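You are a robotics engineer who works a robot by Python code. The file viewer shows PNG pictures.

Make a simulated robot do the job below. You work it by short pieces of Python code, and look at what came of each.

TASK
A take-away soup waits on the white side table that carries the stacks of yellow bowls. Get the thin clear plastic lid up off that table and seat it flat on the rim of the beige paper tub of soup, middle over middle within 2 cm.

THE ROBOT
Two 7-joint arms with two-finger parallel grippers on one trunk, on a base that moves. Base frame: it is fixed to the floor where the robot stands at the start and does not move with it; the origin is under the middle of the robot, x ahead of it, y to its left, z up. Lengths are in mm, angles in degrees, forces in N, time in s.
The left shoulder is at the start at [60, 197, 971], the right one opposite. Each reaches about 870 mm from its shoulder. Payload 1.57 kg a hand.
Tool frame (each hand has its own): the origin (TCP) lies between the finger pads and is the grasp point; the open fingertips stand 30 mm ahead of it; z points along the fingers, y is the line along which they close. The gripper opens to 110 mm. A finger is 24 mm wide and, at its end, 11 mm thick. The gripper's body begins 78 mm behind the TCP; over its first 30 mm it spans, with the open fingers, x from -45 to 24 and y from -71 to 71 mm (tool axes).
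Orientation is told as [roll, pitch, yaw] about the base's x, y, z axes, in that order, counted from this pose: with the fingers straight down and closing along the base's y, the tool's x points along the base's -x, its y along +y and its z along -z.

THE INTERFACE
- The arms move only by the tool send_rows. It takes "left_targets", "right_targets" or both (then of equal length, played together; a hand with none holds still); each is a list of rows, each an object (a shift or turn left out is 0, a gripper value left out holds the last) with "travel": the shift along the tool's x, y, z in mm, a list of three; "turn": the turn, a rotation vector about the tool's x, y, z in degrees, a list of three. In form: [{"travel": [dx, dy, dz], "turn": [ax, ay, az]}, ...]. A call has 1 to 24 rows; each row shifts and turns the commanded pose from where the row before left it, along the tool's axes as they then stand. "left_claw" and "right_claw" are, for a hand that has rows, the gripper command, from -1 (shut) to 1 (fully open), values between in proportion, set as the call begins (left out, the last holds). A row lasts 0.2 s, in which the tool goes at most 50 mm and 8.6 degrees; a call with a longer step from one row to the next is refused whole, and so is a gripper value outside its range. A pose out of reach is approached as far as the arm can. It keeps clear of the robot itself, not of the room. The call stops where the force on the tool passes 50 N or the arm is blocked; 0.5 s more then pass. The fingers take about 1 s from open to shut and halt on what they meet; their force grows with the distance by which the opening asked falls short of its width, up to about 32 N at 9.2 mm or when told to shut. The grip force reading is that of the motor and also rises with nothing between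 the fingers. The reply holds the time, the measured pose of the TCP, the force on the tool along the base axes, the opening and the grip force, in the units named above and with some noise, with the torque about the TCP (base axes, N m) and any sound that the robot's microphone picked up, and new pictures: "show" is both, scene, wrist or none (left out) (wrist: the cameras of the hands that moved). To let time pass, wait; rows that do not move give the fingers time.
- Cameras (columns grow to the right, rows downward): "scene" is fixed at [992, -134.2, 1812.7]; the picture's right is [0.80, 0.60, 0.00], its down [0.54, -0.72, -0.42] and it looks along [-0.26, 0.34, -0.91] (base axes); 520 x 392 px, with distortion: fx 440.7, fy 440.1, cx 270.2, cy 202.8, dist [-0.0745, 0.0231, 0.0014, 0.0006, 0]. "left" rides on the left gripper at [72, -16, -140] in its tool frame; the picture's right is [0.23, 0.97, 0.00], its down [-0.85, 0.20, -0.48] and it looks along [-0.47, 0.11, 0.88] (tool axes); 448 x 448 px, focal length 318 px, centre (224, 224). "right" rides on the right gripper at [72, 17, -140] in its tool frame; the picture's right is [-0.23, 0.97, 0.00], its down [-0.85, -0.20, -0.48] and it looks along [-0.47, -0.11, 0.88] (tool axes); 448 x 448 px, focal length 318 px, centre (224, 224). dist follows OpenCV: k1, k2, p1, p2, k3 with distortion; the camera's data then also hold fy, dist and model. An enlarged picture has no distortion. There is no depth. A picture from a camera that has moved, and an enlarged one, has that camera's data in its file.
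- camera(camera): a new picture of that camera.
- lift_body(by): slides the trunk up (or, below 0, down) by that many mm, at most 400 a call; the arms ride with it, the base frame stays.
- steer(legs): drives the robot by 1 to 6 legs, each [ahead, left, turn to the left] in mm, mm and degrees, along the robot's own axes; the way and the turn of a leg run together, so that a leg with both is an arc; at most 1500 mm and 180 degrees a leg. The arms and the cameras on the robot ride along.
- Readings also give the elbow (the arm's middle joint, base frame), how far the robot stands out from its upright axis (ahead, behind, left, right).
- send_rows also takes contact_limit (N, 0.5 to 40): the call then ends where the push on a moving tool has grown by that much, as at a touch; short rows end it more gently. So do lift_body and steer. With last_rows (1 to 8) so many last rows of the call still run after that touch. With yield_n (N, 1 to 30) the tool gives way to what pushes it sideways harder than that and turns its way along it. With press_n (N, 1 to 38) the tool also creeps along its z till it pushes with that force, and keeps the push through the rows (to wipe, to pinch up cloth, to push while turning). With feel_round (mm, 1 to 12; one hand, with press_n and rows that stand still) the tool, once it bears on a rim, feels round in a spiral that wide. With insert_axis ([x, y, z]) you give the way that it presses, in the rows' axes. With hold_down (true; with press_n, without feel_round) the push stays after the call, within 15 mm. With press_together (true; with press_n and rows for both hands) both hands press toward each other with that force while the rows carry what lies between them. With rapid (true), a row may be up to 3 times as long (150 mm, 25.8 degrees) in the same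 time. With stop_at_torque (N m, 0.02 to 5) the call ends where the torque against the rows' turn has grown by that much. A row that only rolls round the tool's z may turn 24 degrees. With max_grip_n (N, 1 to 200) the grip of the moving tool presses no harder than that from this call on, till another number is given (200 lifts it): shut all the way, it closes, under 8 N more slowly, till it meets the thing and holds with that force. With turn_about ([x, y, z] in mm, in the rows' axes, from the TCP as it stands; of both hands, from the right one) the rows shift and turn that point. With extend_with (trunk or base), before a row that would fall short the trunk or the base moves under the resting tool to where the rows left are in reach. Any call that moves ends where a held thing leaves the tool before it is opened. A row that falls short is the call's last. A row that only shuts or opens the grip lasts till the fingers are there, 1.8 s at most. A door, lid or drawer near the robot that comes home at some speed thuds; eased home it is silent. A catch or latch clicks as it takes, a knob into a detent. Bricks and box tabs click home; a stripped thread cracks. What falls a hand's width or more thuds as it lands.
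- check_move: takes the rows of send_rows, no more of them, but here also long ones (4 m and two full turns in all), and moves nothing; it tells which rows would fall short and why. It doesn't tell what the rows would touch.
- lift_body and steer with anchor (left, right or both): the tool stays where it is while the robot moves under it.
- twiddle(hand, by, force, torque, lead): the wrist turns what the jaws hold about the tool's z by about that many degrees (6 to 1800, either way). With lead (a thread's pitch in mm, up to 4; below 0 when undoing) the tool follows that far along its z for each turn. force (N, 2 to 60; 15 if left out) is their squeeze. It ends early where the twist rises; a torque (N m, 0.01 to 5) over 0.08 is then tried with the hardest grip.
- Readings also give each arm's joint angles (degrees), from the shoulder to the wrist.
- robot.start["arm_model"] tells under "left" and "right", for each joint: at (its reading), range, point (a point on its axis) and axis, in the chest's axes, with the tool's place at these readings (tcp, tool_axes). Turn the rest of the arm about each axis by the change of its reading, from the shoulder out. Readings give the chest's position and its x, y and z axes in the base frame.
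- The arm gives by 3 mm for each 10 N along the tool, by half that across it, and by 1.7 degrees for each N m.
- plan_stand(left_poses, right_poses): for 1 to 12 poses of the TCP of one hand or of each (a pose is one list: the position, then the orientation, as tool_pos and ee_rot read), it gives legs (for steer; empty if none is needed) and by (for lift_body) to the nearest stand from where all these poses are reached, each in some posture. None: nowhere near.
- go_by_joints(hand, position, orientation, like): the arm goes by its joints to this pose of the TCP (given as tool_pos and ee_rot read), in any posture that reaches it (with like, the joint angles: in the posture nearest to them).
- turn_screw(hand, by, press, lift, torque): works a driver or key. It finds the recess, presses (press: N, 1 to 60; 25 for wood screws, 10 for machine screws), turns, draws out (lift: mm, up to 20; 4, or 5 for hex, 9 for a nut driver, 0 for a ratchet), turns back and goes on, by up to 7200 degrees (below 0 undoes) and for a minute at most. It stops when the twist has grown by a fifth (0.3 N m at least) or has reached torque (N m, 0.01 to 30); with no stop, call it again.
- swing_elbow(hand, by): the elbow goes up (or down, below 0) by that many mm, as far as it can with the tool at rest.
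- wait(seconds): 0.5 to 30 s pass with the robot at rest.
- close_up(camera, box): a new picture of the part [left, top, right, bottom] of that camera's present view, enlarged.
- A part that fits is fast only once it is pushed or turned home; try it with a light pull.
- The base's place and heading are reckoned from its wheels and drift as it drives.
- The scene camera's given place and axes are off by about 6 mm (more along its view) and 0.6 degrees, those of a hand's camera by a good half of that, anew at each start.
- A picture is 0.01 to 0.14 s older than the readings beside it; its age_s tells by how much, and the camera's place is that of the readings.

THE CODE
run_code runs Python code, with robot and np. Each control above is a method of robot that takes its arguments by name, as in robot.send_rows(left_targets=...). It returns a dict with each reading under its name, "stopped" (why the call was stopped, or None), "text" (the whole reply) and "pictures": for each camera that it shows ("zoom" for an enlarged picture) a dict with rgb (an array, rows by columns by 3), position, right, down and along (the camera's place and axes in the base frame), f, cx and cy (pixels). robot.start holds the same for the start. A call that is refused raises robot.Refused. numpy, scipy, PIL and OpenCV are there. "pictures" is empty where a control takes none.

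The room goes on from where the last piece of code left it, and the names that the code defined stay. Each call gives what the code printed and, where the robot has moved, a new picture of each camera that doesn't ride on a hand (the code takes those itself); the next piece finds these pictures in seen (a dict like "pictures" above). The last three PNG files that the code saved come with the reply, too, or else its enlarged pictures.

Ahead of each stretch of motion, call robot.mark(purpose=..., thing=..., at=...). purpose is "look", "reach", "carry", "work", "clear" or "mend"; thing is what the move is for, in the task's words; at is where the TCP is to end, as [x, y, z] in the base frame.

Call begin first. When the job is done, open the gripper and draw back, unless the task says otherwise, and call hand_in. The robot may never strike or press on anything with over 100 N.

Request:
begin()

```text
The code runs in /workdir/runs/start0.
t: 0.0
left_tool_pos: [396.5, 328.6, 1048.0]
left_ee_rot: [0.0, 0.1, 0.0]
left_force: [-0.1, 0.4, -0.1]
left_ft_torque: [0.0, 0.02, -0.02]
left_gripper_width: 109.9
left_grip_force: 0.0
left_joint angles: [17.6, 2.4, -3.7, 91.8, 0.2, 85.8, -21.2]
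left_elbow: [103.0, 218.6, 1278.6]
right_tool_pos: [449.3, -11.3, 1070.3]
right_ee_rot: [-0.1, 0.0, -0.1]
right_force: [-0.3, -0.5, -0.1]
right_ft_torque: [0.0, -0.01, 0.04]
right_gripper_width: 110.1
right_grip_force: 0.2
right_joint angles: [-20.2, 16.9, 7.3, 69.1, -2.2, 94.1, 27.1]
right_elbow: [175.2, -145.6, 1257.8]
trunk travel left (down, up): [-466.0, 524.0]
robot x, y, heading: [0.6, 0.5, -0.2]
stands out: [499.0, 330.0, 399.0, 297.0]
chest position: [1.6, 0.4, 970.2]
chest axes: [[1.0, 0.0, -0.0017], [0.0, 1.0, -0.0009], [0.0017, 0.0009, 1.0]]
at 0 s; pictures: scene
```

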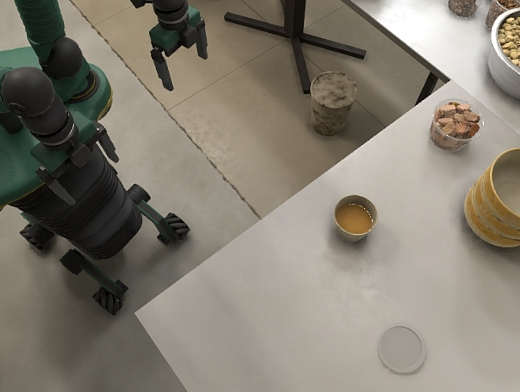

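```python
import numpy as np, cv2
from PIL import Image
print(robot.start.keys())
print({k:v for k,v in robot.start['pictures']['scene'].items() if k!='rgb'})
print(robot.start['arm_model'])
z1=robot.close_up(camera='scene',box=[320,180,400,260])
z2=robot.close_up(camera='scene',box=[362,310,442,390])
for n,z in (('z1',z1),('z2',z2)):
    p=z['pictures']['zoom']; print({k:v for k,v in p.items() if k!='rgb'},p['rgb'].shape)
    Image.fromarray(p['rgb']).save(n+'.png')
l=robot.camera(camera='left');r=robot.camera(camera='right')
Image.fromarray(np.hstack([l['pictures']['left']['rgb'],r['pictures']['right']['rgb']])).save('h.png')
```

```text
dict_keys(['stopped', 'text', 't', 'left_tool_pos', 'left_ee_rot', 'left_force', 'left_ft_torque', 'left_gripper_width', 'left_grip_force', 'left_joint angles', 'left_elbow', 'right_tool_pos', 'right_ee_rot', 'right_force', 'right_ft_torque', 'right_gripper_width', 'right_grip_force', 'right_joint angles', 'right_elbow', 'trunk travel left (down, up)', 'robot x, y, heading', 'stands out', 'chest position', 'chest axes', 'pictures', 'arm_model'])
{'position': array([ 992. , -134.2, 1812.7]), 'right': array([0.7988, 0.6017, 0.    ]), 'down': array([ 0.5447, -0.7232, -0.4246]), 'along': array([-0.2555,  0.3391, -0.9054]), 'f': 440.7, 'cx': 270.2, 'cy': 202.8, 'fy': 440.1, 'dist': array([-0.0745,  0.0231,  0.0014,  0.0006,  0.    ]), 'model': 'radial', 'age_s': 0.116}
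{'left': {'at': [17.55, 2.38, -3.67, 91.75, 0.16, 85.83, -21.24], 'range': [[-129.0, 129.0], [-18.0, 155.0], [-147.0, 147.0], [2.0, 147.0], [-164.0, 164.0], [-115.0, 115.0], [-172.0, 172.0]], 'point': [[58.5, 196.4, -98.8], [58.3, 196.3, 1.2], [61.9, 197.4, 94.4], [103.2, 212.7, 310.2], [197.6, 249.3, 338.7], [393.2, 325.3, 323.9], [393.3, 325.4, 253.9]], 'axis': [[-0.0017, -0.0009, 1.0], [-0.3016, 0.9534, 0.0004], [-0.0379, -0.0116, -0.9992], [-0.362, 0.9322, 0.0029], [-0.9298, -0.3613, 0.0701], [-0.3622, 0.9321, 0.0001], [-0.0024, -0.001, 1.0]], 'slides': [False, False, False, False, False, False, False], 'tcp': [393.8, 325.6, 80.9], 'tool_axes': [[-1.0, 0.0001, -0.0024], [0.0001, 1.0, 0.001], [0.0024, 0.001, -1.0]]}, 'right': {'at': [-20.19, 16.94, 7.35, 69.05, -2.17, 94.11, 27.06], 'range': [[-129.0, 129.0], [-18.0, 155.0], [-147.0, 147.0], [2.0, 147.0], [-164.0, 164.0], [-115.0, 115.0], [-172.0, 172.0]], 'point': [[58.5, -198.0, -99.1], [58.3, -198.1, 0.9], [83.6, -188.8, 90.1], [172.8, -151.3, 288.0], [259.0, -108.7, 330.7], [445.8, -13.3, 346.3], [446.0, -13.2, 276.3]], 'axis': [[0.0017, 0.0009, -1.0], [-0.3451, 0.9386, 0.0003], [0.2717, 0.0996, 0.9572], [-0.4572, 0.8886, 0.0373], [0.888, 0.4538, 0.0742], [-0.455, 0.8905, -0.0005], [0.0025, 0.0007, -1.0]], 'slides': [False, False, False, False, False, False, False], 'tcp': [446.4, -13.1, 103.3], 'tool_axes': [[-1.0, -0.0001, -0.0025], [-0.0001, 1.0, 0.0007], [0.0025, 0.0007, -1.0]]}}
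{'position': array([ 992. , -134.2, 1812.7]), 'right': array([0.7988, 0.6017, 0.    ]), 'down': array([ 0.5447, -0.7232, -0.4246]), 'along': array([-0.2555,  0.3391, -0.9054]), 'f': 2139.4, 'cx': -178.2, 'cy': 111.8, 'age_s': 0.116} (392, 520, 3)
{'position': array([ 992. , -134.2, 1812.7]), 'right': array([0.7988, 0.6017, 0.    ]), 'down': array([ 0.5447, -0.7232, -0.4246]), 'along': array([-0.2555,  0.3391, -0.9054]), 'f': 2070.2, 'cx': -369.2, 'cy': -507.4, 'age_s': 0.116} (392, 520, 3)
at 0 s; pictures: z1.png, z2.png, h.png
```

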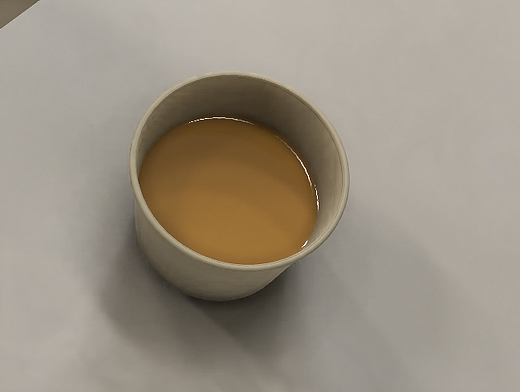

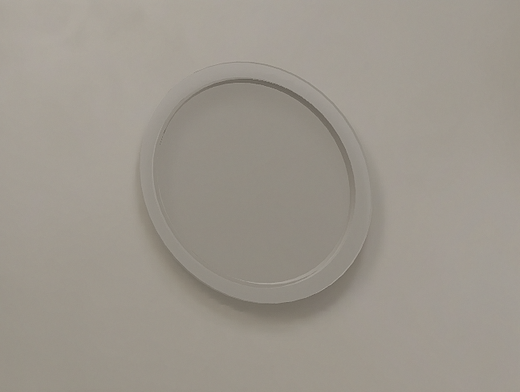

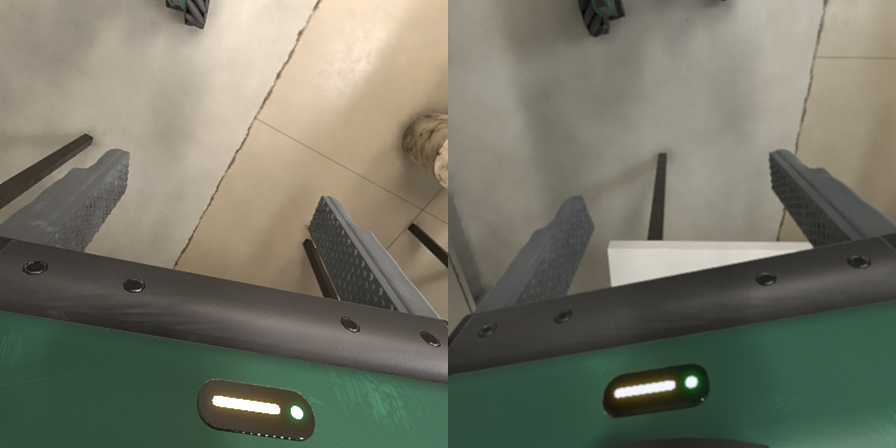

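```python
S=robot.start['pictures']['scene']
def ray(p,u,v):
    if 'dist' in p and p.get('dist') is not None:
        K=np.array([[p['f'],0,p['cx']],[0,p.get('fy',p['f']),p['cy']],[0,0,1]])
        x,y=cv2.undistortPoints(np.array([[[u,v]]],float),K,np.array(p['dist']))[0,0]
    else:
        x=(u-p['cx'])/p['f'];y=(v-p['cy'])/p['f']
    d=np.array(p['along'])+x*np.array(p['right'])+y*np.array(p['down'])
    return np.array(p['position'],float),d/np.linalg.norm(d)
def onz(p,u,v,z):
    o,d=ray(p,u,v);return o+d*(z-o[2])/d[2]
def tri(rs):
    A=np.zeros((3,3));b=np.zeros(3)
    for o,d in rs:
        M=np.eye(3)-np.outer(d,d);A+=M;b+=M@o
    X=np.linalg.solve(A,b)
    return X,[np.linalg.norm(np.cross(X-o,d)) for o,d in rs]
def proj(p,X):
    X=np.atleast_2d(X)-np.array(p['position'])
    c=np.stack([X@p['right'],X@p['down'],X@p['along']],1)
    if 'dist' in p and p.get('dist') is not None:
        K=np.array([[p['f'],0,p['cx']],[0,p.get('fy',p['f']),p['cy']],[0,0,1]])
        return cv2.projectPoints(c,np.zeros(3),np.zeros(3),K,np.array(p['dist']))[0][:,0]
    return np.stack([p['cx']+p['f']*c[:,0]/c[:,2],p['cy']+p['f']*c[:,1]/c[:,2]],1)
Z1=z1['pictures']['zoom'];Z2=z2['pictures']['zoom']
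a=robot.close_up(camera='scene',box=[105,284,185,344])['pictures']['zoom']
b=robot.close_up(camera='right',box=[130,210,210,290])['pictures']['zoom']
c=robot.close_up(camera='scene',box=[372,322,432,378])['pictures']['zoom']
Image.fromarray(a['rgb']).save('a.png');Image.fromarray(b['rgb']).save('b.png');Image.fromarray(c['rgb']).resize((1040,784),Image.LANCZOS).save('c.png')
R0=r['pictures']['right']
print(tri([ray(S,135,314),ray(R0,161,241)]))
```

```text
(array([ 618.5785333 , -162.09136126,  767.298372  ]), [np.float64(5.73743959001306), np.float64(5.737439590013005)])
at 0 s; pictures: a.png, b.png, c.png
```

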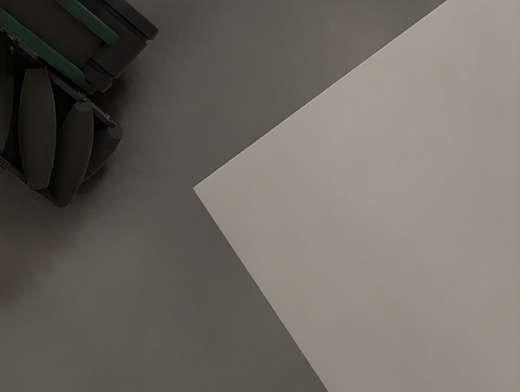

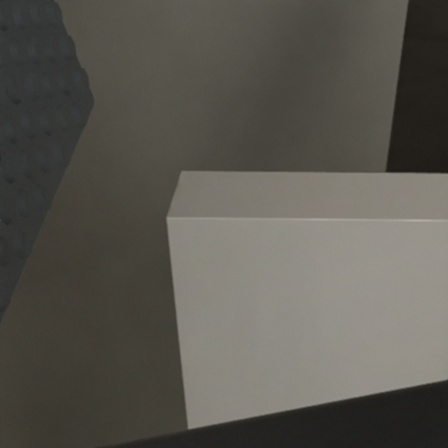

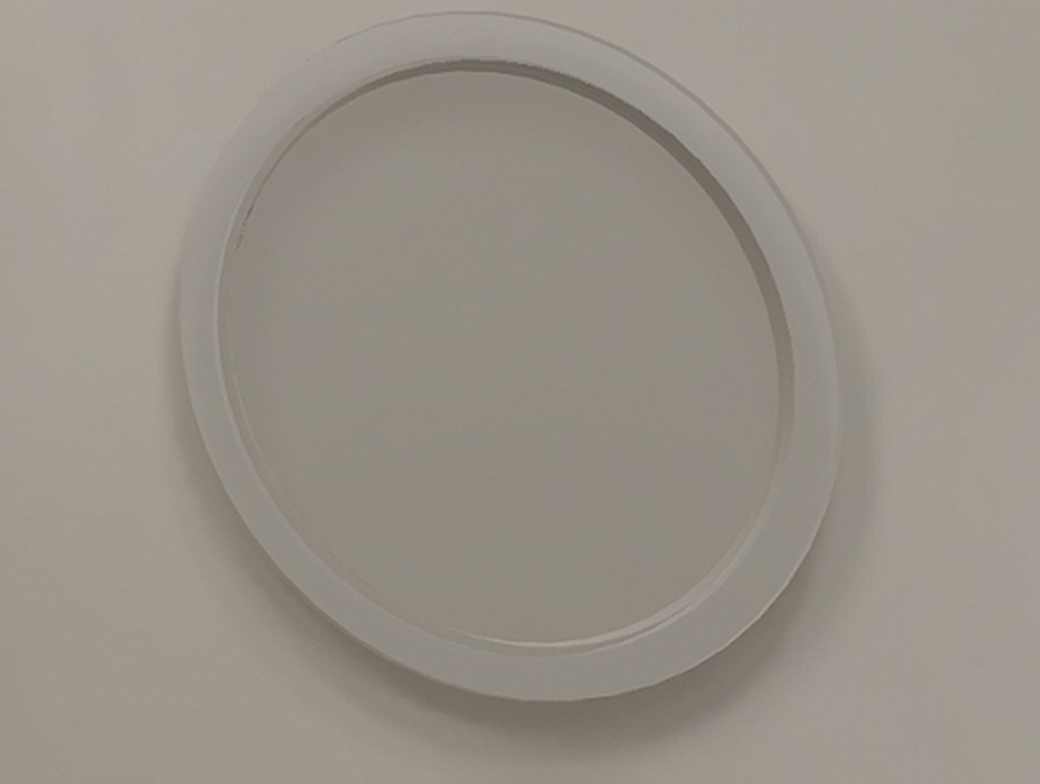

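```python
print(tri([ray(a,193,188),ray(b,167,218)]))
zt=tri([ray(a,193,188),ray(b,167,218)])[0][2]
def circ(P):
    P=np.array(P)[:,:2];A=np.c_[2*P,np.ones(len(P))];s=np.linalg.lstsq(A,(P**2).sum(1),rcond=None)[0]
    R=np.sqrt(s[2]+s[0]**2+s[1]**2);return s[:2].round(1),round(2*R,1),(np.linalg.norm(P-s[:2],axis=1)-R).round(1)
lidp=[(460,11),(330,42),(225,142),(179,300),(200,440),(270,565),(400,665),(560,701),(700,662),(800,553),(840,400),(815,260),(740,140),(620,50)]
tubp=[(228,71),(170,91),(138,130),(130,170),(145,217),(190,256),(250,270),(305,256),(340,220),(350,182),(335,130),(290,88)]
for z in (zt-15,zt,zt+15):
    print(z,'lid',circ([onz(c,u/2,v/2,z+6) for u,v in lidp]))
    for h in (60,75,90):print(' tub',h,circ([onz(Z1,u,v,z+h) for u,v in tubp]))
    print(' bottom',circ([onz(Z1,u,v,z) for u,v in [(160,275),(175,288),(195,298),(220,302),(245,297),(265,286),(277,275)]]))
    print([onz(S,u,v,z).round() for u,v in [(135,314),(450,81),(187,391),(455,140),(490,230)]])
```

```text
(array([ 622.06163948, -161.21661613,  786.03771964]), [np.float64(5.221527095874702), np.float64(5.221527095874732)])
771.0377196403384 lid (array([1156.3,  143.5]), np.float64(110.3), array([ 0. ,  0.3, -0.1, -0.4, -0.1,  0.3,  0. ,  0.1,  0.2, -0.4, -0.1,
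        0.3,  0.1, -0.2]))
 tub 60 (array([901.2, 333.8]), np.float64(108.9), array([ 0.5, -0.5, -0.4,  0.4,  0.8, -0.2, -0.8, -0.2,  0.3,  0.5,  0. ,
       -0.5]))
 tub 75 (array([902.6, 326.7]), np.float64(107.3), array([ 0.5, -0.5, -0.4,  0.4,  0.8, -0.2, -0.8, -0.2,  0.3,  0.5,  0. ,
       -0.5]))
 tub 90 (array([904. , 319.5]), np.float64(105.6), array([ 0.5, -0.5, -0.4,  0.4,  0.8, -0.2, -0.7, -0.2,  0.3,  0.5,  0. ,
       -0.5]))
 bottom (array([904.3, 324. ]), np.float64(77.0), array([-0.1, -0. ,  0.2,  0.2, -0.3, -0.3,  0.3]))
[array([ 618., -167.,  771.]), array([889., 917., 771.]), array([ 827., -220.,  771.]), array([998., 730., 771.]), array([1197.,  535.,  771.])]
786.0377196403384 lid (array([1153.9,  139.4]), np.float64(108.7), array([ 0. ,  0.3, -0.1, -0.4, -0.1,  0.3,  0. ,  0.1,  0.2, -0.4, -0.1,
        0.3,  0.1, -0.2]))
 tub 60 (array([902.6, 326.7]), np.float64(107.3), array([ 0.5, -0.5, -0.4,  0.4,  0.8, -0.2, -0.8, -0.2,  0.3,  0.5,  0. ,
       -0.5]))
 tub 75 (array([904. , 319.5]), np.float64(105.6), array([ 0.5, -0.5, -0.4,  0.4,  0.8, -0.2, -0.7, -0.2,  0.3,  0.5,  0. ,
       -0.5]))
 tub 90 (array([905.3, 312.4]), np.float64(103.9), array([ 0.5, -0.5, -0.4,  0.4,  0.8, -0.2, -0.7, -0.2,  0.2,  0.5,  0. ,
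       -0.4]))
 bottom (array([905.6, 317.4]), np.float64(75.9), array([-0.1, -0. ,  0.2,  0.2, -0.3, -0.3,  0.3]))
[array([ 623., -167.,  786.]), array([891., 902., 786.]), array([ 830., -219.,  786.]), array([998., 717., 786.]), array([1194.,  526.,  786.])]
801.0377196403384 lid (array([1151.5,  135.4]), np.float64(107.1), array([ 0. ,  0.3, -0.1, -0.4, -0.1,  0.3,  0. ,  0.1,  0.2, -0.4, -0.1,
        0.3,  0.1, -0.2]))
 tub 60 (array([904. , 319.5]), np.float64(105.6), array([ 0.5, -0.5, -0.4,  0.4,  0.8, -0.2, -0.7, -0.2,  0.3,  0.5,  0. ,
       -0.5]))
 tub 75 (array([905.3, 312.4]), np.float64(103.9), array([ 0.5, -0.5, -0.4,  0.4,  0.8, -0.2, -0.7, -0.2,  0.2,  0.5,  0. ,
       -0.4]))
 tub 90 (array([906.7, 305.2]), np.float64(102.3), array([ 0.4, -0.5, -0.4,  0.4,  0.8, -0.2, -0.7, -0.2,  0.2,  0.5,  0. ,
       -0.4]))
 bottom (array([906.9, 310.8]), np.float64(74.8), array([-0.1, -0. ,  0.2,  0.2, -0.3, -0.3,  0.3]))
[array([ 628., -166.,  801.]), array([892., 887., 801.]), array([ 832., -218.,  801.]), array([998., 705., 801.]), array([1191.,  516.,  801.])]
at 0 s; pictures: none, as the robot has not moved
```

```python
L0=l['pictures']['left']
print('R foot',onz(R0,214,154,20),onz(R0,208,238,20))
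print('L feet',[onz(L0,u,v,20).round() for u,v in [(90,137),(0,192),(308,241),(335,295),(412,226),(447,262),(425,150)]])
print('wheel',onz(R0,150,35,50),onz(L0,195,27,50))
print('scene feet',[onz(S,u,v,30).round() for u,v in [(225,17),(365,53),(306,92),(295,35)]])
print('scene wheels',[onz(S,u,v,50).round() for u,v in [(175,228),(108,300),(35,236)]])
a=robot.close_up(camera='scene',box=[0,20,260,330])['pictures']['zoom']
Image.fromarray(a['rgb']).resize((1040,784),Image.LANCZOS).save('a.png')
Image.fromarray(np.hstack([L0['rgb'],R0['rgb']])).resize((1792,896),Image.LANCZOS).save('b.png')
c2=robot.close_up(camera='scene',box=[372,345,407,378])['pictures']['zoom']
im=c2['rgb'].astype(float);im=np.clip((im-100)*4,0,255).astype(np.uint8)
Image.fromarray(im).resize((1040,784),Image.LANCZOS).save('c.png')
for yaw in (0,-14,60,-60):
  print(yaw,robot.plan_stand(right_poses=[[1110,150,818,0,0,yaw],[860,330,900,0,0,yaw]])['text'])
  print(yaw,robot.plan_stand(left_poses=[[1110,150,818,0,0,yaw],[860,330,900,0,0,yaw]])['text'])
```

```text
R foot [ 705.00284755 -110.67413192   20.        ] [1060.2586946  -225.64620675   20.        ]
L feet [array([705., -99.,  20.]), array([1007., -439.,   20.]), array([943., 828.,  20.]), array([1198., 1059.,   20.]), array([ 774., 1227.,   20.]), array([ 906., 1471.,   20.]), array([ 471., 1112.,   20.])]
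wheel [ 283.46999469 -211.90852004   50.        ] [284.36637836 211.83055319  50.        ]
scene feet [array([-419., 1311.,   30.]), array([ 359., 1556.,   30.]), array([ 259., 1143.,   30.]), array([ -19., 1435.,   30.])]
scene wheels [array([238., 183.,  50.]), array([ 231., -217.,   50.]), array([-228., -218.,   50.])]
0 legs: [[525.0, 225.0, 0.0], [0.0, 0.0, 15.0]]
by: 100.0
0 legs: [[450.0, 0.0, 0.0], [0.0, 0.0, -30.0]]
by: 100.0
-14 legs: [[525.0, 225.0, 0.0], [0.0, 0.0, 15.0]]
by: 100.0
-14 legs: [[450.0, 0.0, 0.0], [0.0, 0.0, -30.0]]
by: 100.0
60 legs: [[525.0, 225.0, 0.0], [0.0, 0.0, 15.0]]
by: 100.0
60 legs: [[450.0, 0.0, 0.0], [0.0, 0.0, -30.0]]
by: 100.0
-60 legs: [[525.0, 225.0, 0.0], [0.0, 0.0, 15.0]]
by: 100.0
-60 legs: [[450.0, 0.0, 0.0], [0.0, 0.0, -30.0]]
by: 100.0
at 0 s; pictures: scene, a.png, b.png, c.png
```

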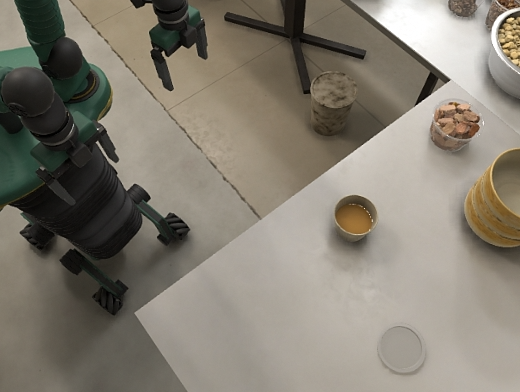

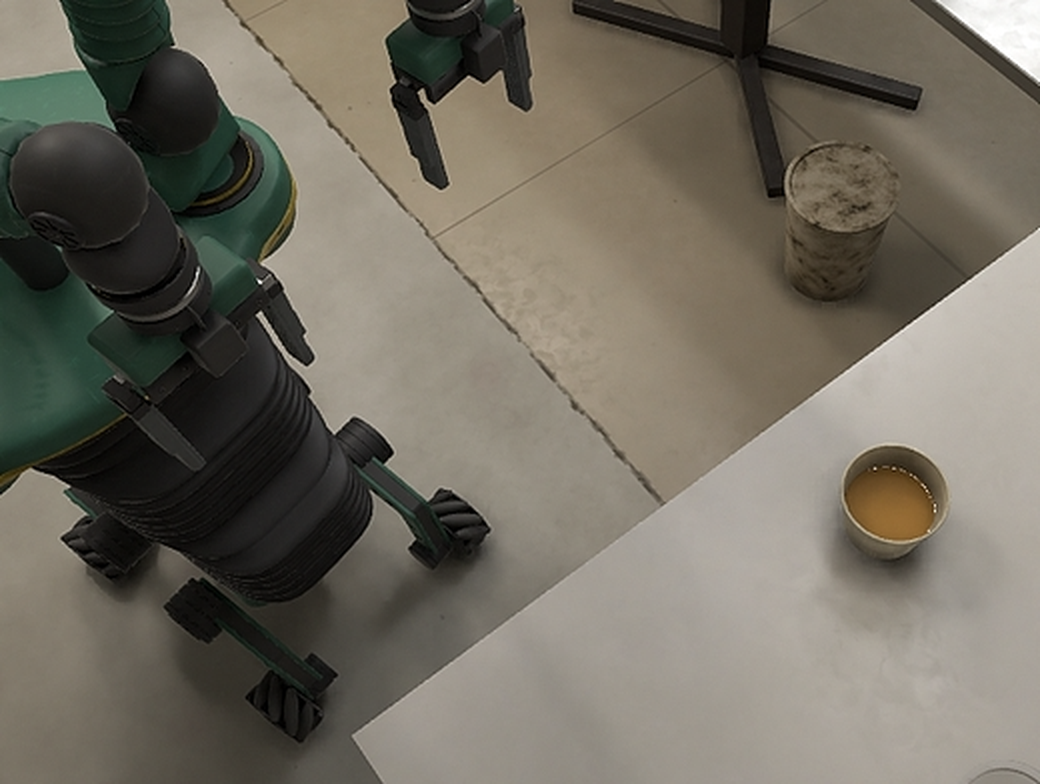

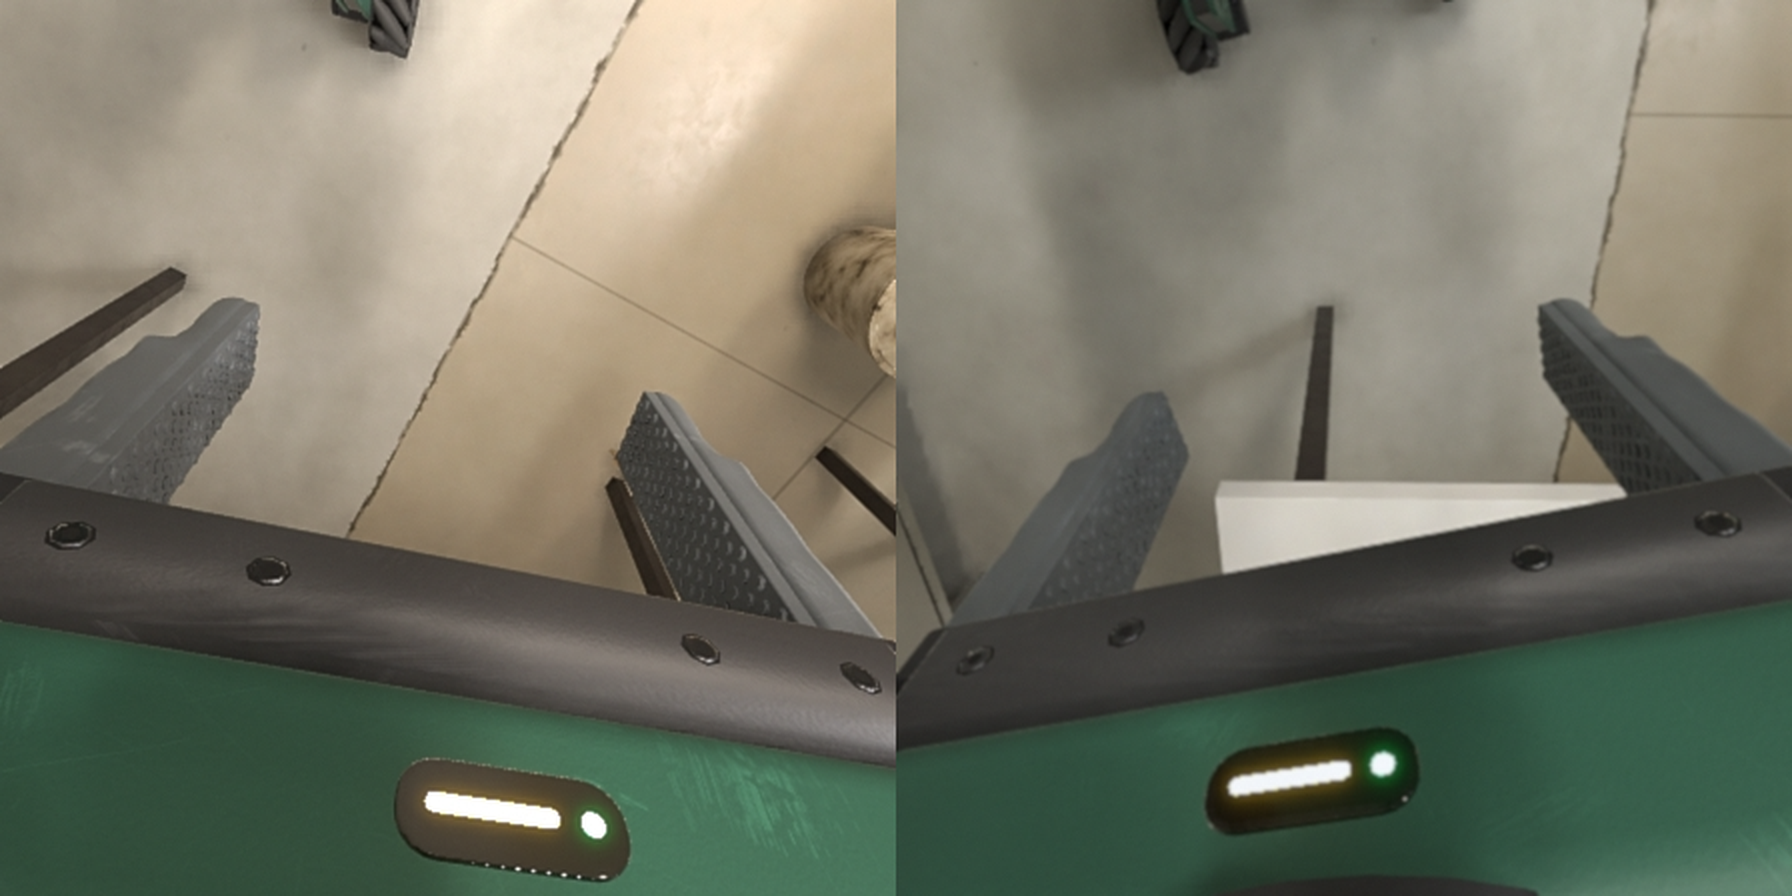

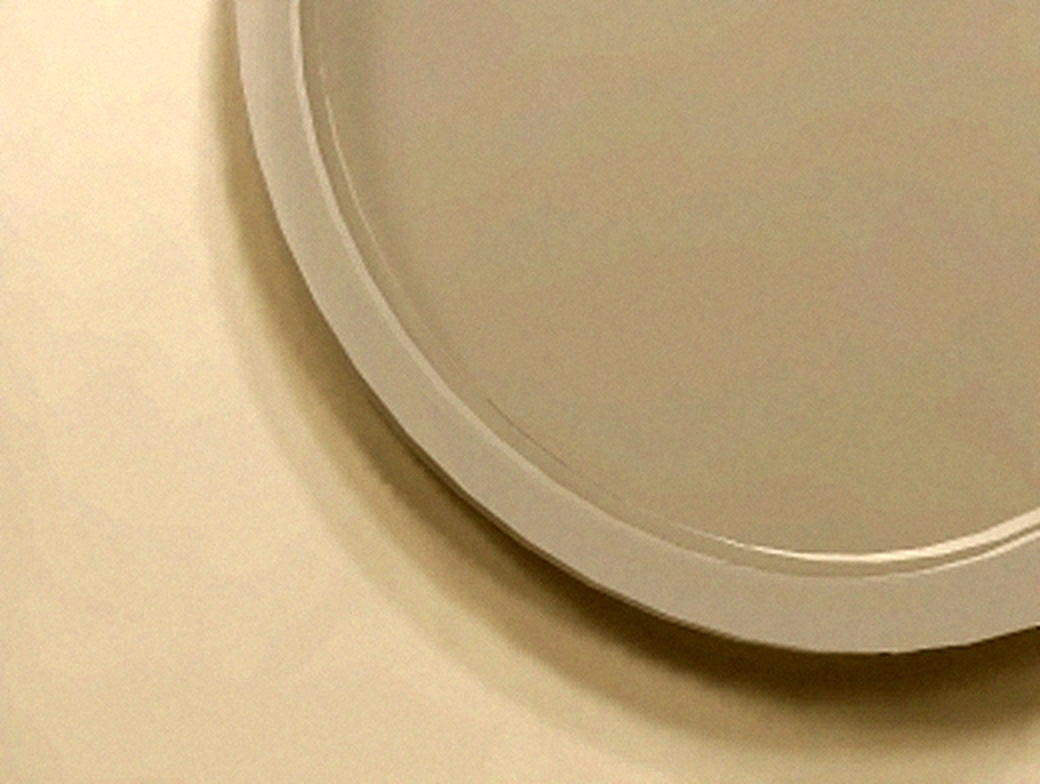

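```python
robot.mark(purpose='reach',thing='thin clear plastic lid',at=[924,426,1070])
s=robot.steer(legs=[[526,254,15]])
print(s['text'])
r1=robot.camera(camera='right');R1=r1['pictures']['right']
L1=robot.camera(camera='left')['pictures']['left']
Image.fromarray(np.hstack([L1['rgb'],R1['rgb']])).resize((1792,896),Image.LANCZOS).save('b.png')
```

```text
t: 7.7
left_tool_pos: [780.6, 722.5, 1048.4]
left_ee_rot: [0.0, 0.2, 14.6]
left_force: [-0.5, -0.1, 0.3]
left_ft_torque: [0.0, -0.01, -0.01]
left_gripper_width: 109.9
left_grip_force: 0.1
left_joint angles: [17.6, 2.4, -3.7, 91.6, 0.2, 86.0, -21.3]
left_elbow: [525.6, 541.4, 1280.5]
right_tool_pos: [915.5, 407.2, 1071.1]
right_ee_rot: [-0.1, 0.0, 14.5]
right_force: [0.2, -0.2, -0.9]
right_ft_torque: [0.02, 0.02, 0.01]
right_gripper_width: 110.1
right_grip_force: 0.0
right_joint angles: [-20.2, 17.0, 7.3, 68.9, -2.2, 94.3, 27.1]
right_elbow: [685.3, 201.3, 1260.1]
trunk travel left (down, up): [-466.0, 524.0]
robot x, y, heading: [477.7, 306.8, 14.5]
stands out: [500.0, 320.0, 399.0, 306.0]
chest position: [478.9, 307.4, 970.5]
chest axes: [[0.9683, 0.2497, -0.0017], [-0.2497, 0.9683, -0.0009], [0.0014, 0.0013, 1.0]]
stops so far: 1
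stopped in leg 1: the robot was blocked (the scanner: something stands in the base's way); the commanded pose is now the measured one
at 8 s; pictures: scene, b.png
```

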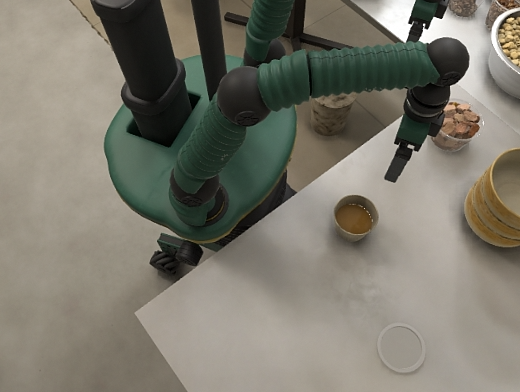

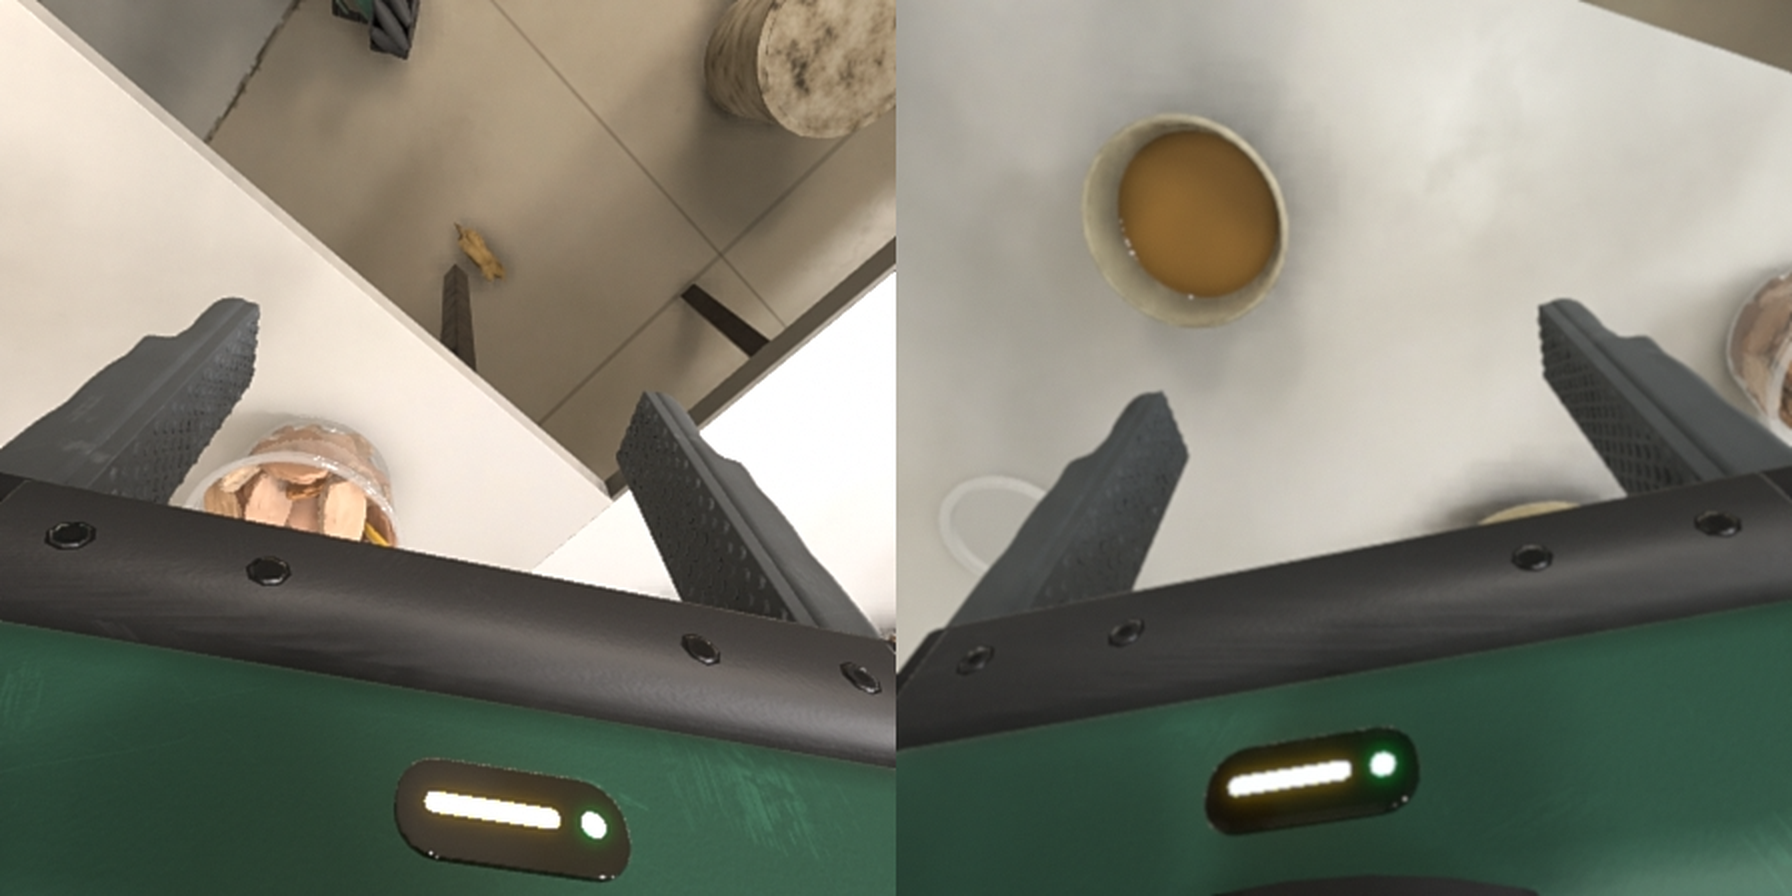

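```python
T1=robot.close_up(camera='right',box=[80,45,210,175])['pictures']['zoom']
D1=robot.close_up(camera='right',box=[10,225,85,300])['pictures']['zoom']
Image.fromarray(np.hstack([T1['rgb'],D1['rgb']])).resize((1792,896),Image.LANCZOS).save('b.png')
a=robot.close_up(camera='scene',box=[140,140,320,290])['pictures']['zoom']
Image.fromarray(a['rgb']).resize((1040,784),Image.LANCZOS).save('a.png')
def ne(P): d=np.array(P)[:2]-[623,-167]; return round(d@[.97,-.243]),round(d@[.243,.97])
for u,v in [(205,245),(250,218),(280,175)]: print([ne(onz(S,u,v,z)) for z in (750,800,850)])
```

```text
[(-50, 230), (-31, 225), (-12, 220)]
[(-37, 366), (-18, 354), (0, 343)]
[(-86, 509), (-66, 490), (-45, 472)]
at 8 s; pictures: b.png, a.png
```

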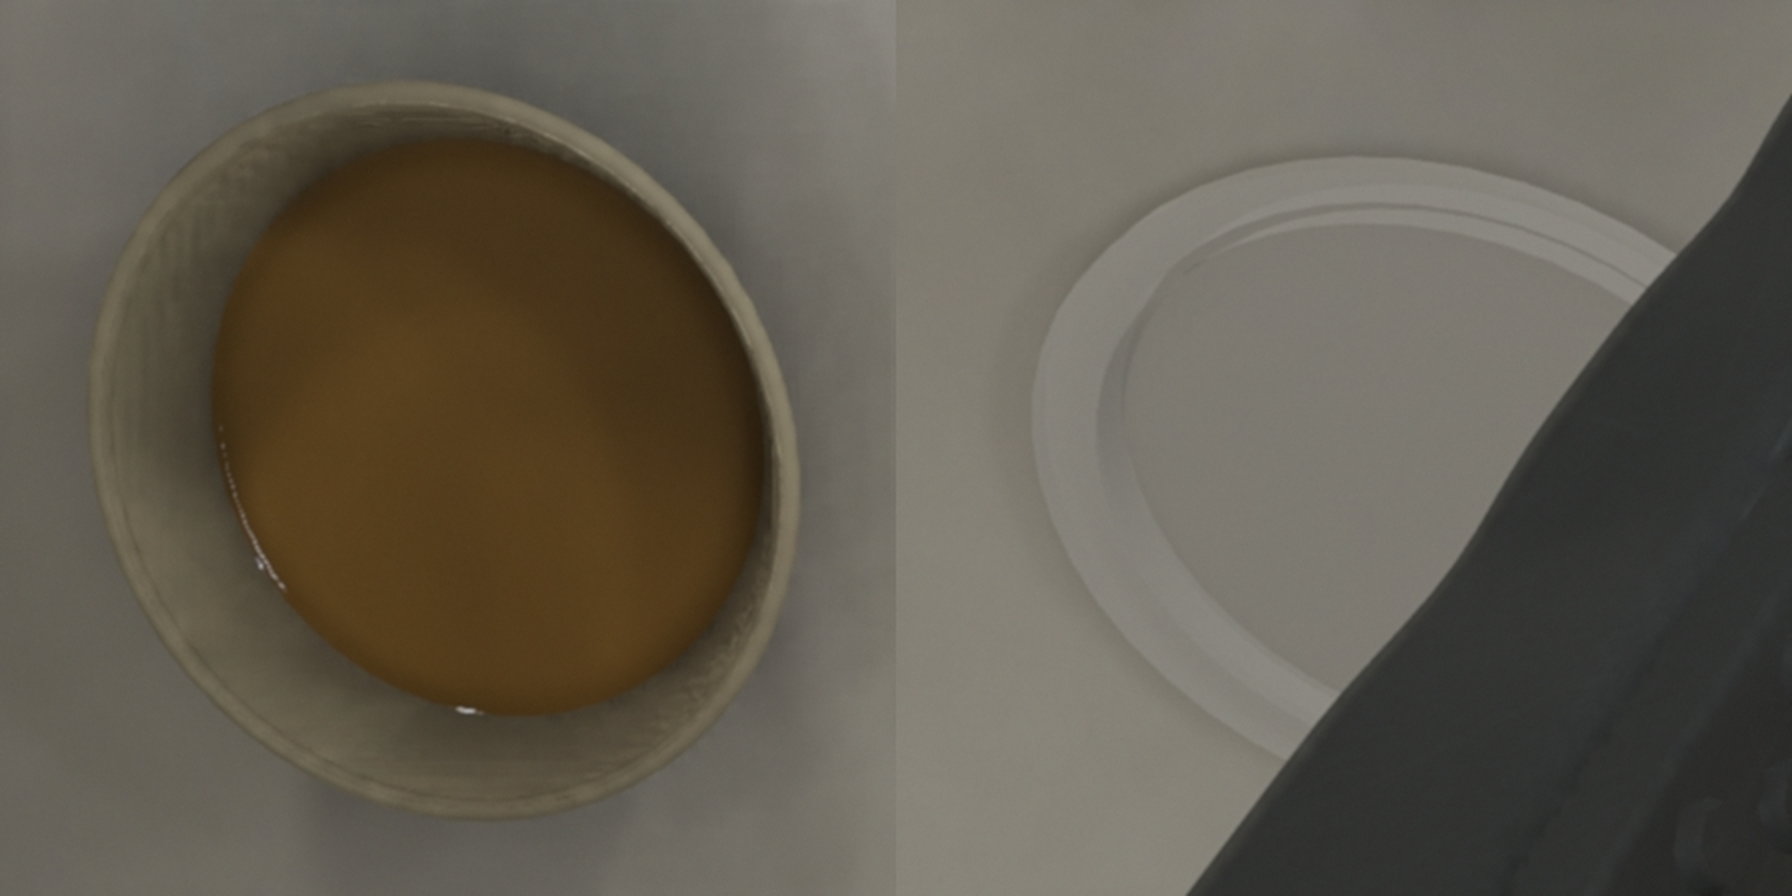

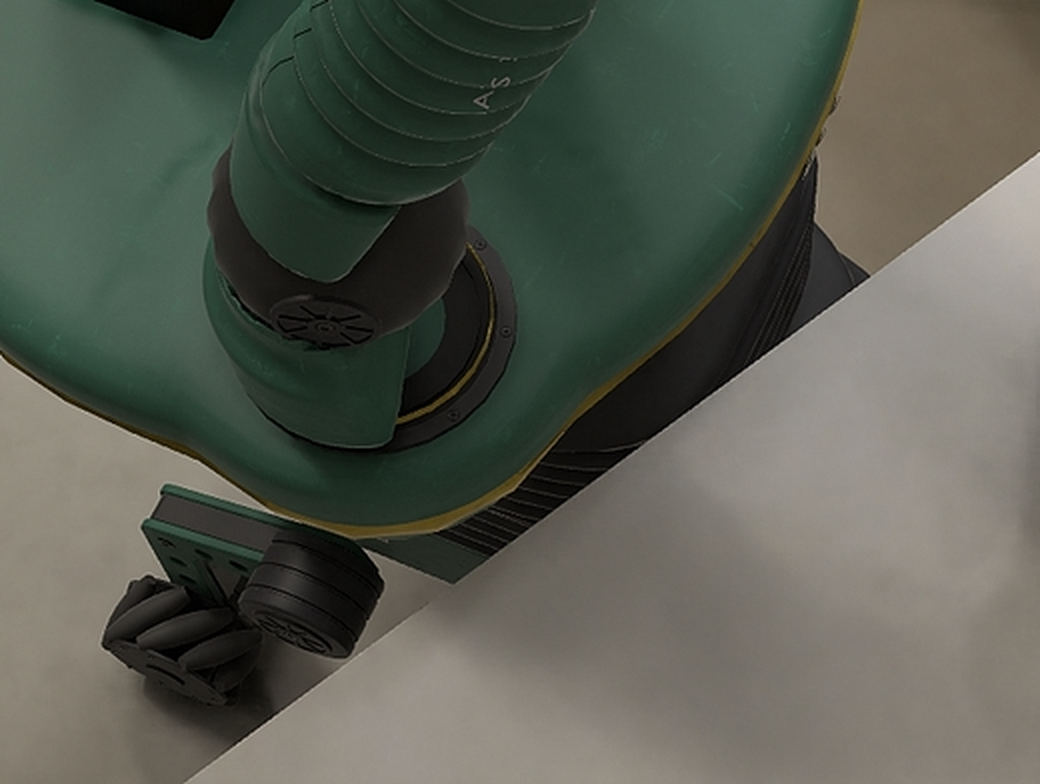

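```python
tub2=[(410,81),(270,110),(160,195),(100,320),(90,420),(115,560),(190,690),(320,782),(490,820),(640,785),(750,680),(800,500),(780,370),(720,255),(630,160),(520,100)]
lid2=[(1360,156),(1230,175),(1120,235),(1050,325),(1031,420),(1050,530),(1110,625),(1200,708),(1280,758),(1500,175),(1600,210),(1670,248)]
lid2i=[(1370,203),(1260,222),(1180,265),(1120,335),(1097,420),(1115,520),(1170,610),(1240,680),(1305,722),(1500,220),(1600,257)]
lid2f=[(1370,224),(1260,240),(1150,325),(1125,410),(1145,505),(1200,590),(1270,655),(1335,690),(1500,243),(1620,298)]
lidi=[(460,59),(350,88),(270,165),(218,300),(235,420),(300,535),(400,620),(540,656),(670,622),(760,530),(795,390),(775,270),(700,155),(590,82)]
for z in (840,850,860,870,880):
    print(z,'tub',circ([onz(T1,u/2,v/2,z) for u,v in tub2])[:2],circ([onz(Z1,u,v,z) for u,v in tubp])[:2])
for z in (770,780,790,800,810):
    print(z,'lid',circ([onz(D1,(u-896)/2,v/2,z) for u,v in lid2])[:2],circ([onz(c,u/2,v/2,z) for u,v in lidp])[:2])
    print('   in',circ([onz(D1,(u-896)/2,v/2,z) for u,v in lid2i])[:2],circ([onz(c,u/2,v/2,z) for u,v in lidi])[:2],'floor',circ([onz(D1,(u-896)/2,v/2,z) for u,v in lid2f])[:2])
```

```text
840 tub (array([906. , 318.8]), np.float64(114.9)) (array([902. , 329.5]), np.float64(107.9))
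850 tub (array([904.2, 321.2]), np.float64(111.8)) (array([902.9, 324.8]), np.float64(106.8))
860 tub (array([902.5, 323.5]), np.float64(108.7)) (array([903.9, 320. ]), np.float64(105.7))
870 tub (array([900.8, 325.9]), np.float64(105.6)) (array([904.8, 315.2]), np.float64(104.6))
880 tub (array([899. , 328.3]), np.float64(102.5)) (array([905.7, 310.5]), np.float64(103.5))
770 lid (array([1173.2,  129.5]), np.float64(119.3)) (array([1157.4,  145.3]), np.float64(111.0))
   in (array([1172.6,  130.5]), np.float64(103.0)) (array([1157.6,  145. ]), np.float64(96.5)) floor (array([1169. ,  128.7]), np.float64(89.9))
780 lid (array([1165.7,  135.8]), np.float64(116.6)) (array([1155.8,  142.7]), np.float64(110.0))
   in (array([1165.1,  136.8]), np.float64(100.7)) (array([1156. ,  142.3]), np.float64(95.6)) floor (array([1161.6,  135. ]), np.float64(87.8))
790 lid (array([1158.2,  142.1]), np.float64(113.9)) (array([1154.2,  140. ]), np.float64(108.9))
   in (array([1157.6,  143.1]), np.float64(98.4)) (array([1154.4,  139.6]), np.float64(94.6)) floor (array([1154.2,  141.3]), np.float64(85.8))
800 lid (array([1150.7,  148.3]), np.float64(111.2)) (array([1152.6,  137.3]), np.float64(107.8))
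   in (array([1150.1,  149.3]), np.float64(96.0)) (array([1152.8,  136.9]), np.float64(93.7)) floor (array([1146.7,  147.6]), np.float64(83.8))
810 lid (array([1143.2,  154.6]), np.float64(108.5)) (array([1151. ,  134.6]), np.float64(106.8))
   in (array([1142.6,  155.6]), np.float64(93.7)) (array([1151.2,  134.3]), np.float64(92.8)) floor (array([1139.3,  153.9]), np.float64(81.7))
at 8 s; pictures: none, as the robot has not moved
```

```python
from scipy.spatial.transform import Rotation as Rot
RD=np.diag([-1.,1,-1])
def Rm(rpy): return Rot.from_euler('xyz',rpy,degrees=True).as_matrix()@RD
cur=s
def rows_from(poses,p0,R0_):
    rows=[]
    for p,R in poses:
        rows.append({'travel':(R0_.T@(p-p0)).tolist(),'turn':Rot.from_matrix(R0_.T@R).as_rotvec(degrees=True).tolist()});p0,R0_=p,R
    return rows
def plan(pos,rpy=None,n=None,via=None,ease=True,step=30):
    p0=np.array(cur['right_tool_pos'],float);Ra=Rm(cur['right_ee_rot'])
    Rb=Ra if rpy is None else Rm(rpy);pos=np.array(pos,float)
    rv=Rot.from_matrix(Ra.T@Rb).as_rotvec()
    C=[p0]+[np.array(v,float) for v in (via or [])]+[pos]
    def bez(t):
        Q=C
        while len(Q)>1:Q=[(1-t)*x+t*y for x,y in zip(Q[:-1],Q[1:])]
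        return Q[0]
    ts=np.linspace(0,1,201);B=np.array([bez(t) for t in ts]);L=np.r_[0,np.cumsum(np.linalg.norm(np.diff(B,axis=0),axis=1))]
    if n is None:n=int(min(24,max(2,np.ceil(L[-1]/step),np.ceil(np.degrees(np.linalg.norm(rv))/5))))
    u=np.arange(1,n+1)/n
    if ease:u=u*u*(3-2*u)
    return rows_from([(bez(np.interp(x*L[-1],L,ts)),Ra@Rot.from_rotvec(rv*x).as_matrix()) for x in u],p0,Ra)
def rep(o): print({k:o[k] for k in o if k.startswith('right_') and 'elbow' not in k or k in('t','stopped','chest position')}, [x for x in o['text'].split('\n') if 'sound' in x or 'heard' in x])
def go(pos,rpy=None,n=None,via=None,ease=True,step=30,**kw):
    global cur
    cur=robot.send_rows(right_targets=plan(pos,rpy,n,via,ease,step),**kw);rep(cur);return cur
print(robot.check_move(right_targets=plan([1154,141,818],[0,0,0]))['text'])
robot.mark(purpose='reach',thing='thin clear plastic lid',at=[1125,145,885])
go([1125,145,885],[0,0,0],via=[[1090,190,1010]])
R2=robot.camera(camera='right')['pictures']['right']
Image.fromarray(R2['rgb']).resize((896,896),Image.LANCZOS).save('b.png')
```

```text
every row is in reach
{'stopped': None, 't': 11.4, 'right_tool_pos': [1125.8, 145.1, 885.9], 'right_ee_rot': [-0.2, 0.2, 0.2], 'right_force': [-0.4, -0.5, -0.4], 'right_ft_torque': [0.01, 0.01, -0.02], 'right_gripper_width': 110.1, 'right_grip_force': 0.0, 'right_joint angles': [10.5, 41.2, -4.2, 64.8, 2.8, 74.2, -0.3], 'chest position': [480.5, 307.3, 970.3]} []
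at 11 s; pictures: scene, b.png
```

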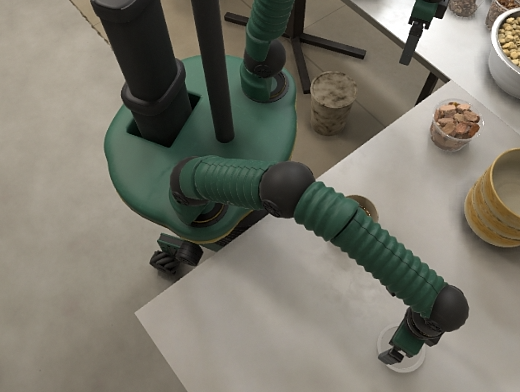

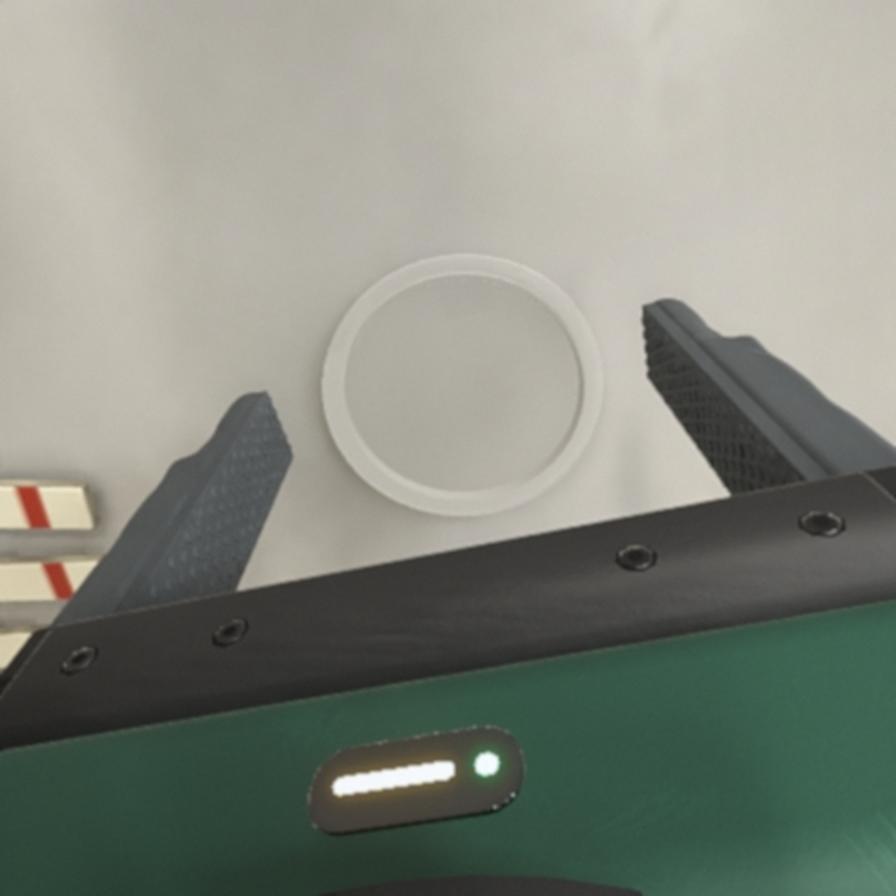

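```python
def zoom(cam,box,n=1):
    ps=[robot.close_up(camera=cam,box=box)['pictures']['zoom'] for i in range(n)]
    p=dict(ps[0]);p['rgb']=np.mean([q['rgb'] for q in ps],0)
    for k in ('position','right','down','along'):p[k]=np.mean([q[k] for q in ps],0)
    return p
def enh(im,lo=1,hi=99.8):
    g=im.mean(2);a,b=np.percentile(g,[lo,hi]);return np.clip((g-a)/(b-a)*255,0,255).astype(np.uint8)
D2=zoom('right',[151,113,311,273],4)
Image.fromarray(enh(D2['rgb'],5)).resize((1344,1344),Image.LANCZOS).save('a.png')
Q=[zoom('right',bx,4) for bx in ([200,110,264,174],[200,210,264,274],[145,160,209,224],[252,160,316,224])]
Image.fromarray(np.vstack([np.hstack([enh(q['rgb'],3) for q in Q[:2]]),np.hstack([enh(q['rgb'],3) for q in Q[2:]])])).resize((1500,1500),Image.LANCZOS).save('b.png')
```

```text
at 11 s; pictures: a.png, b.png
```

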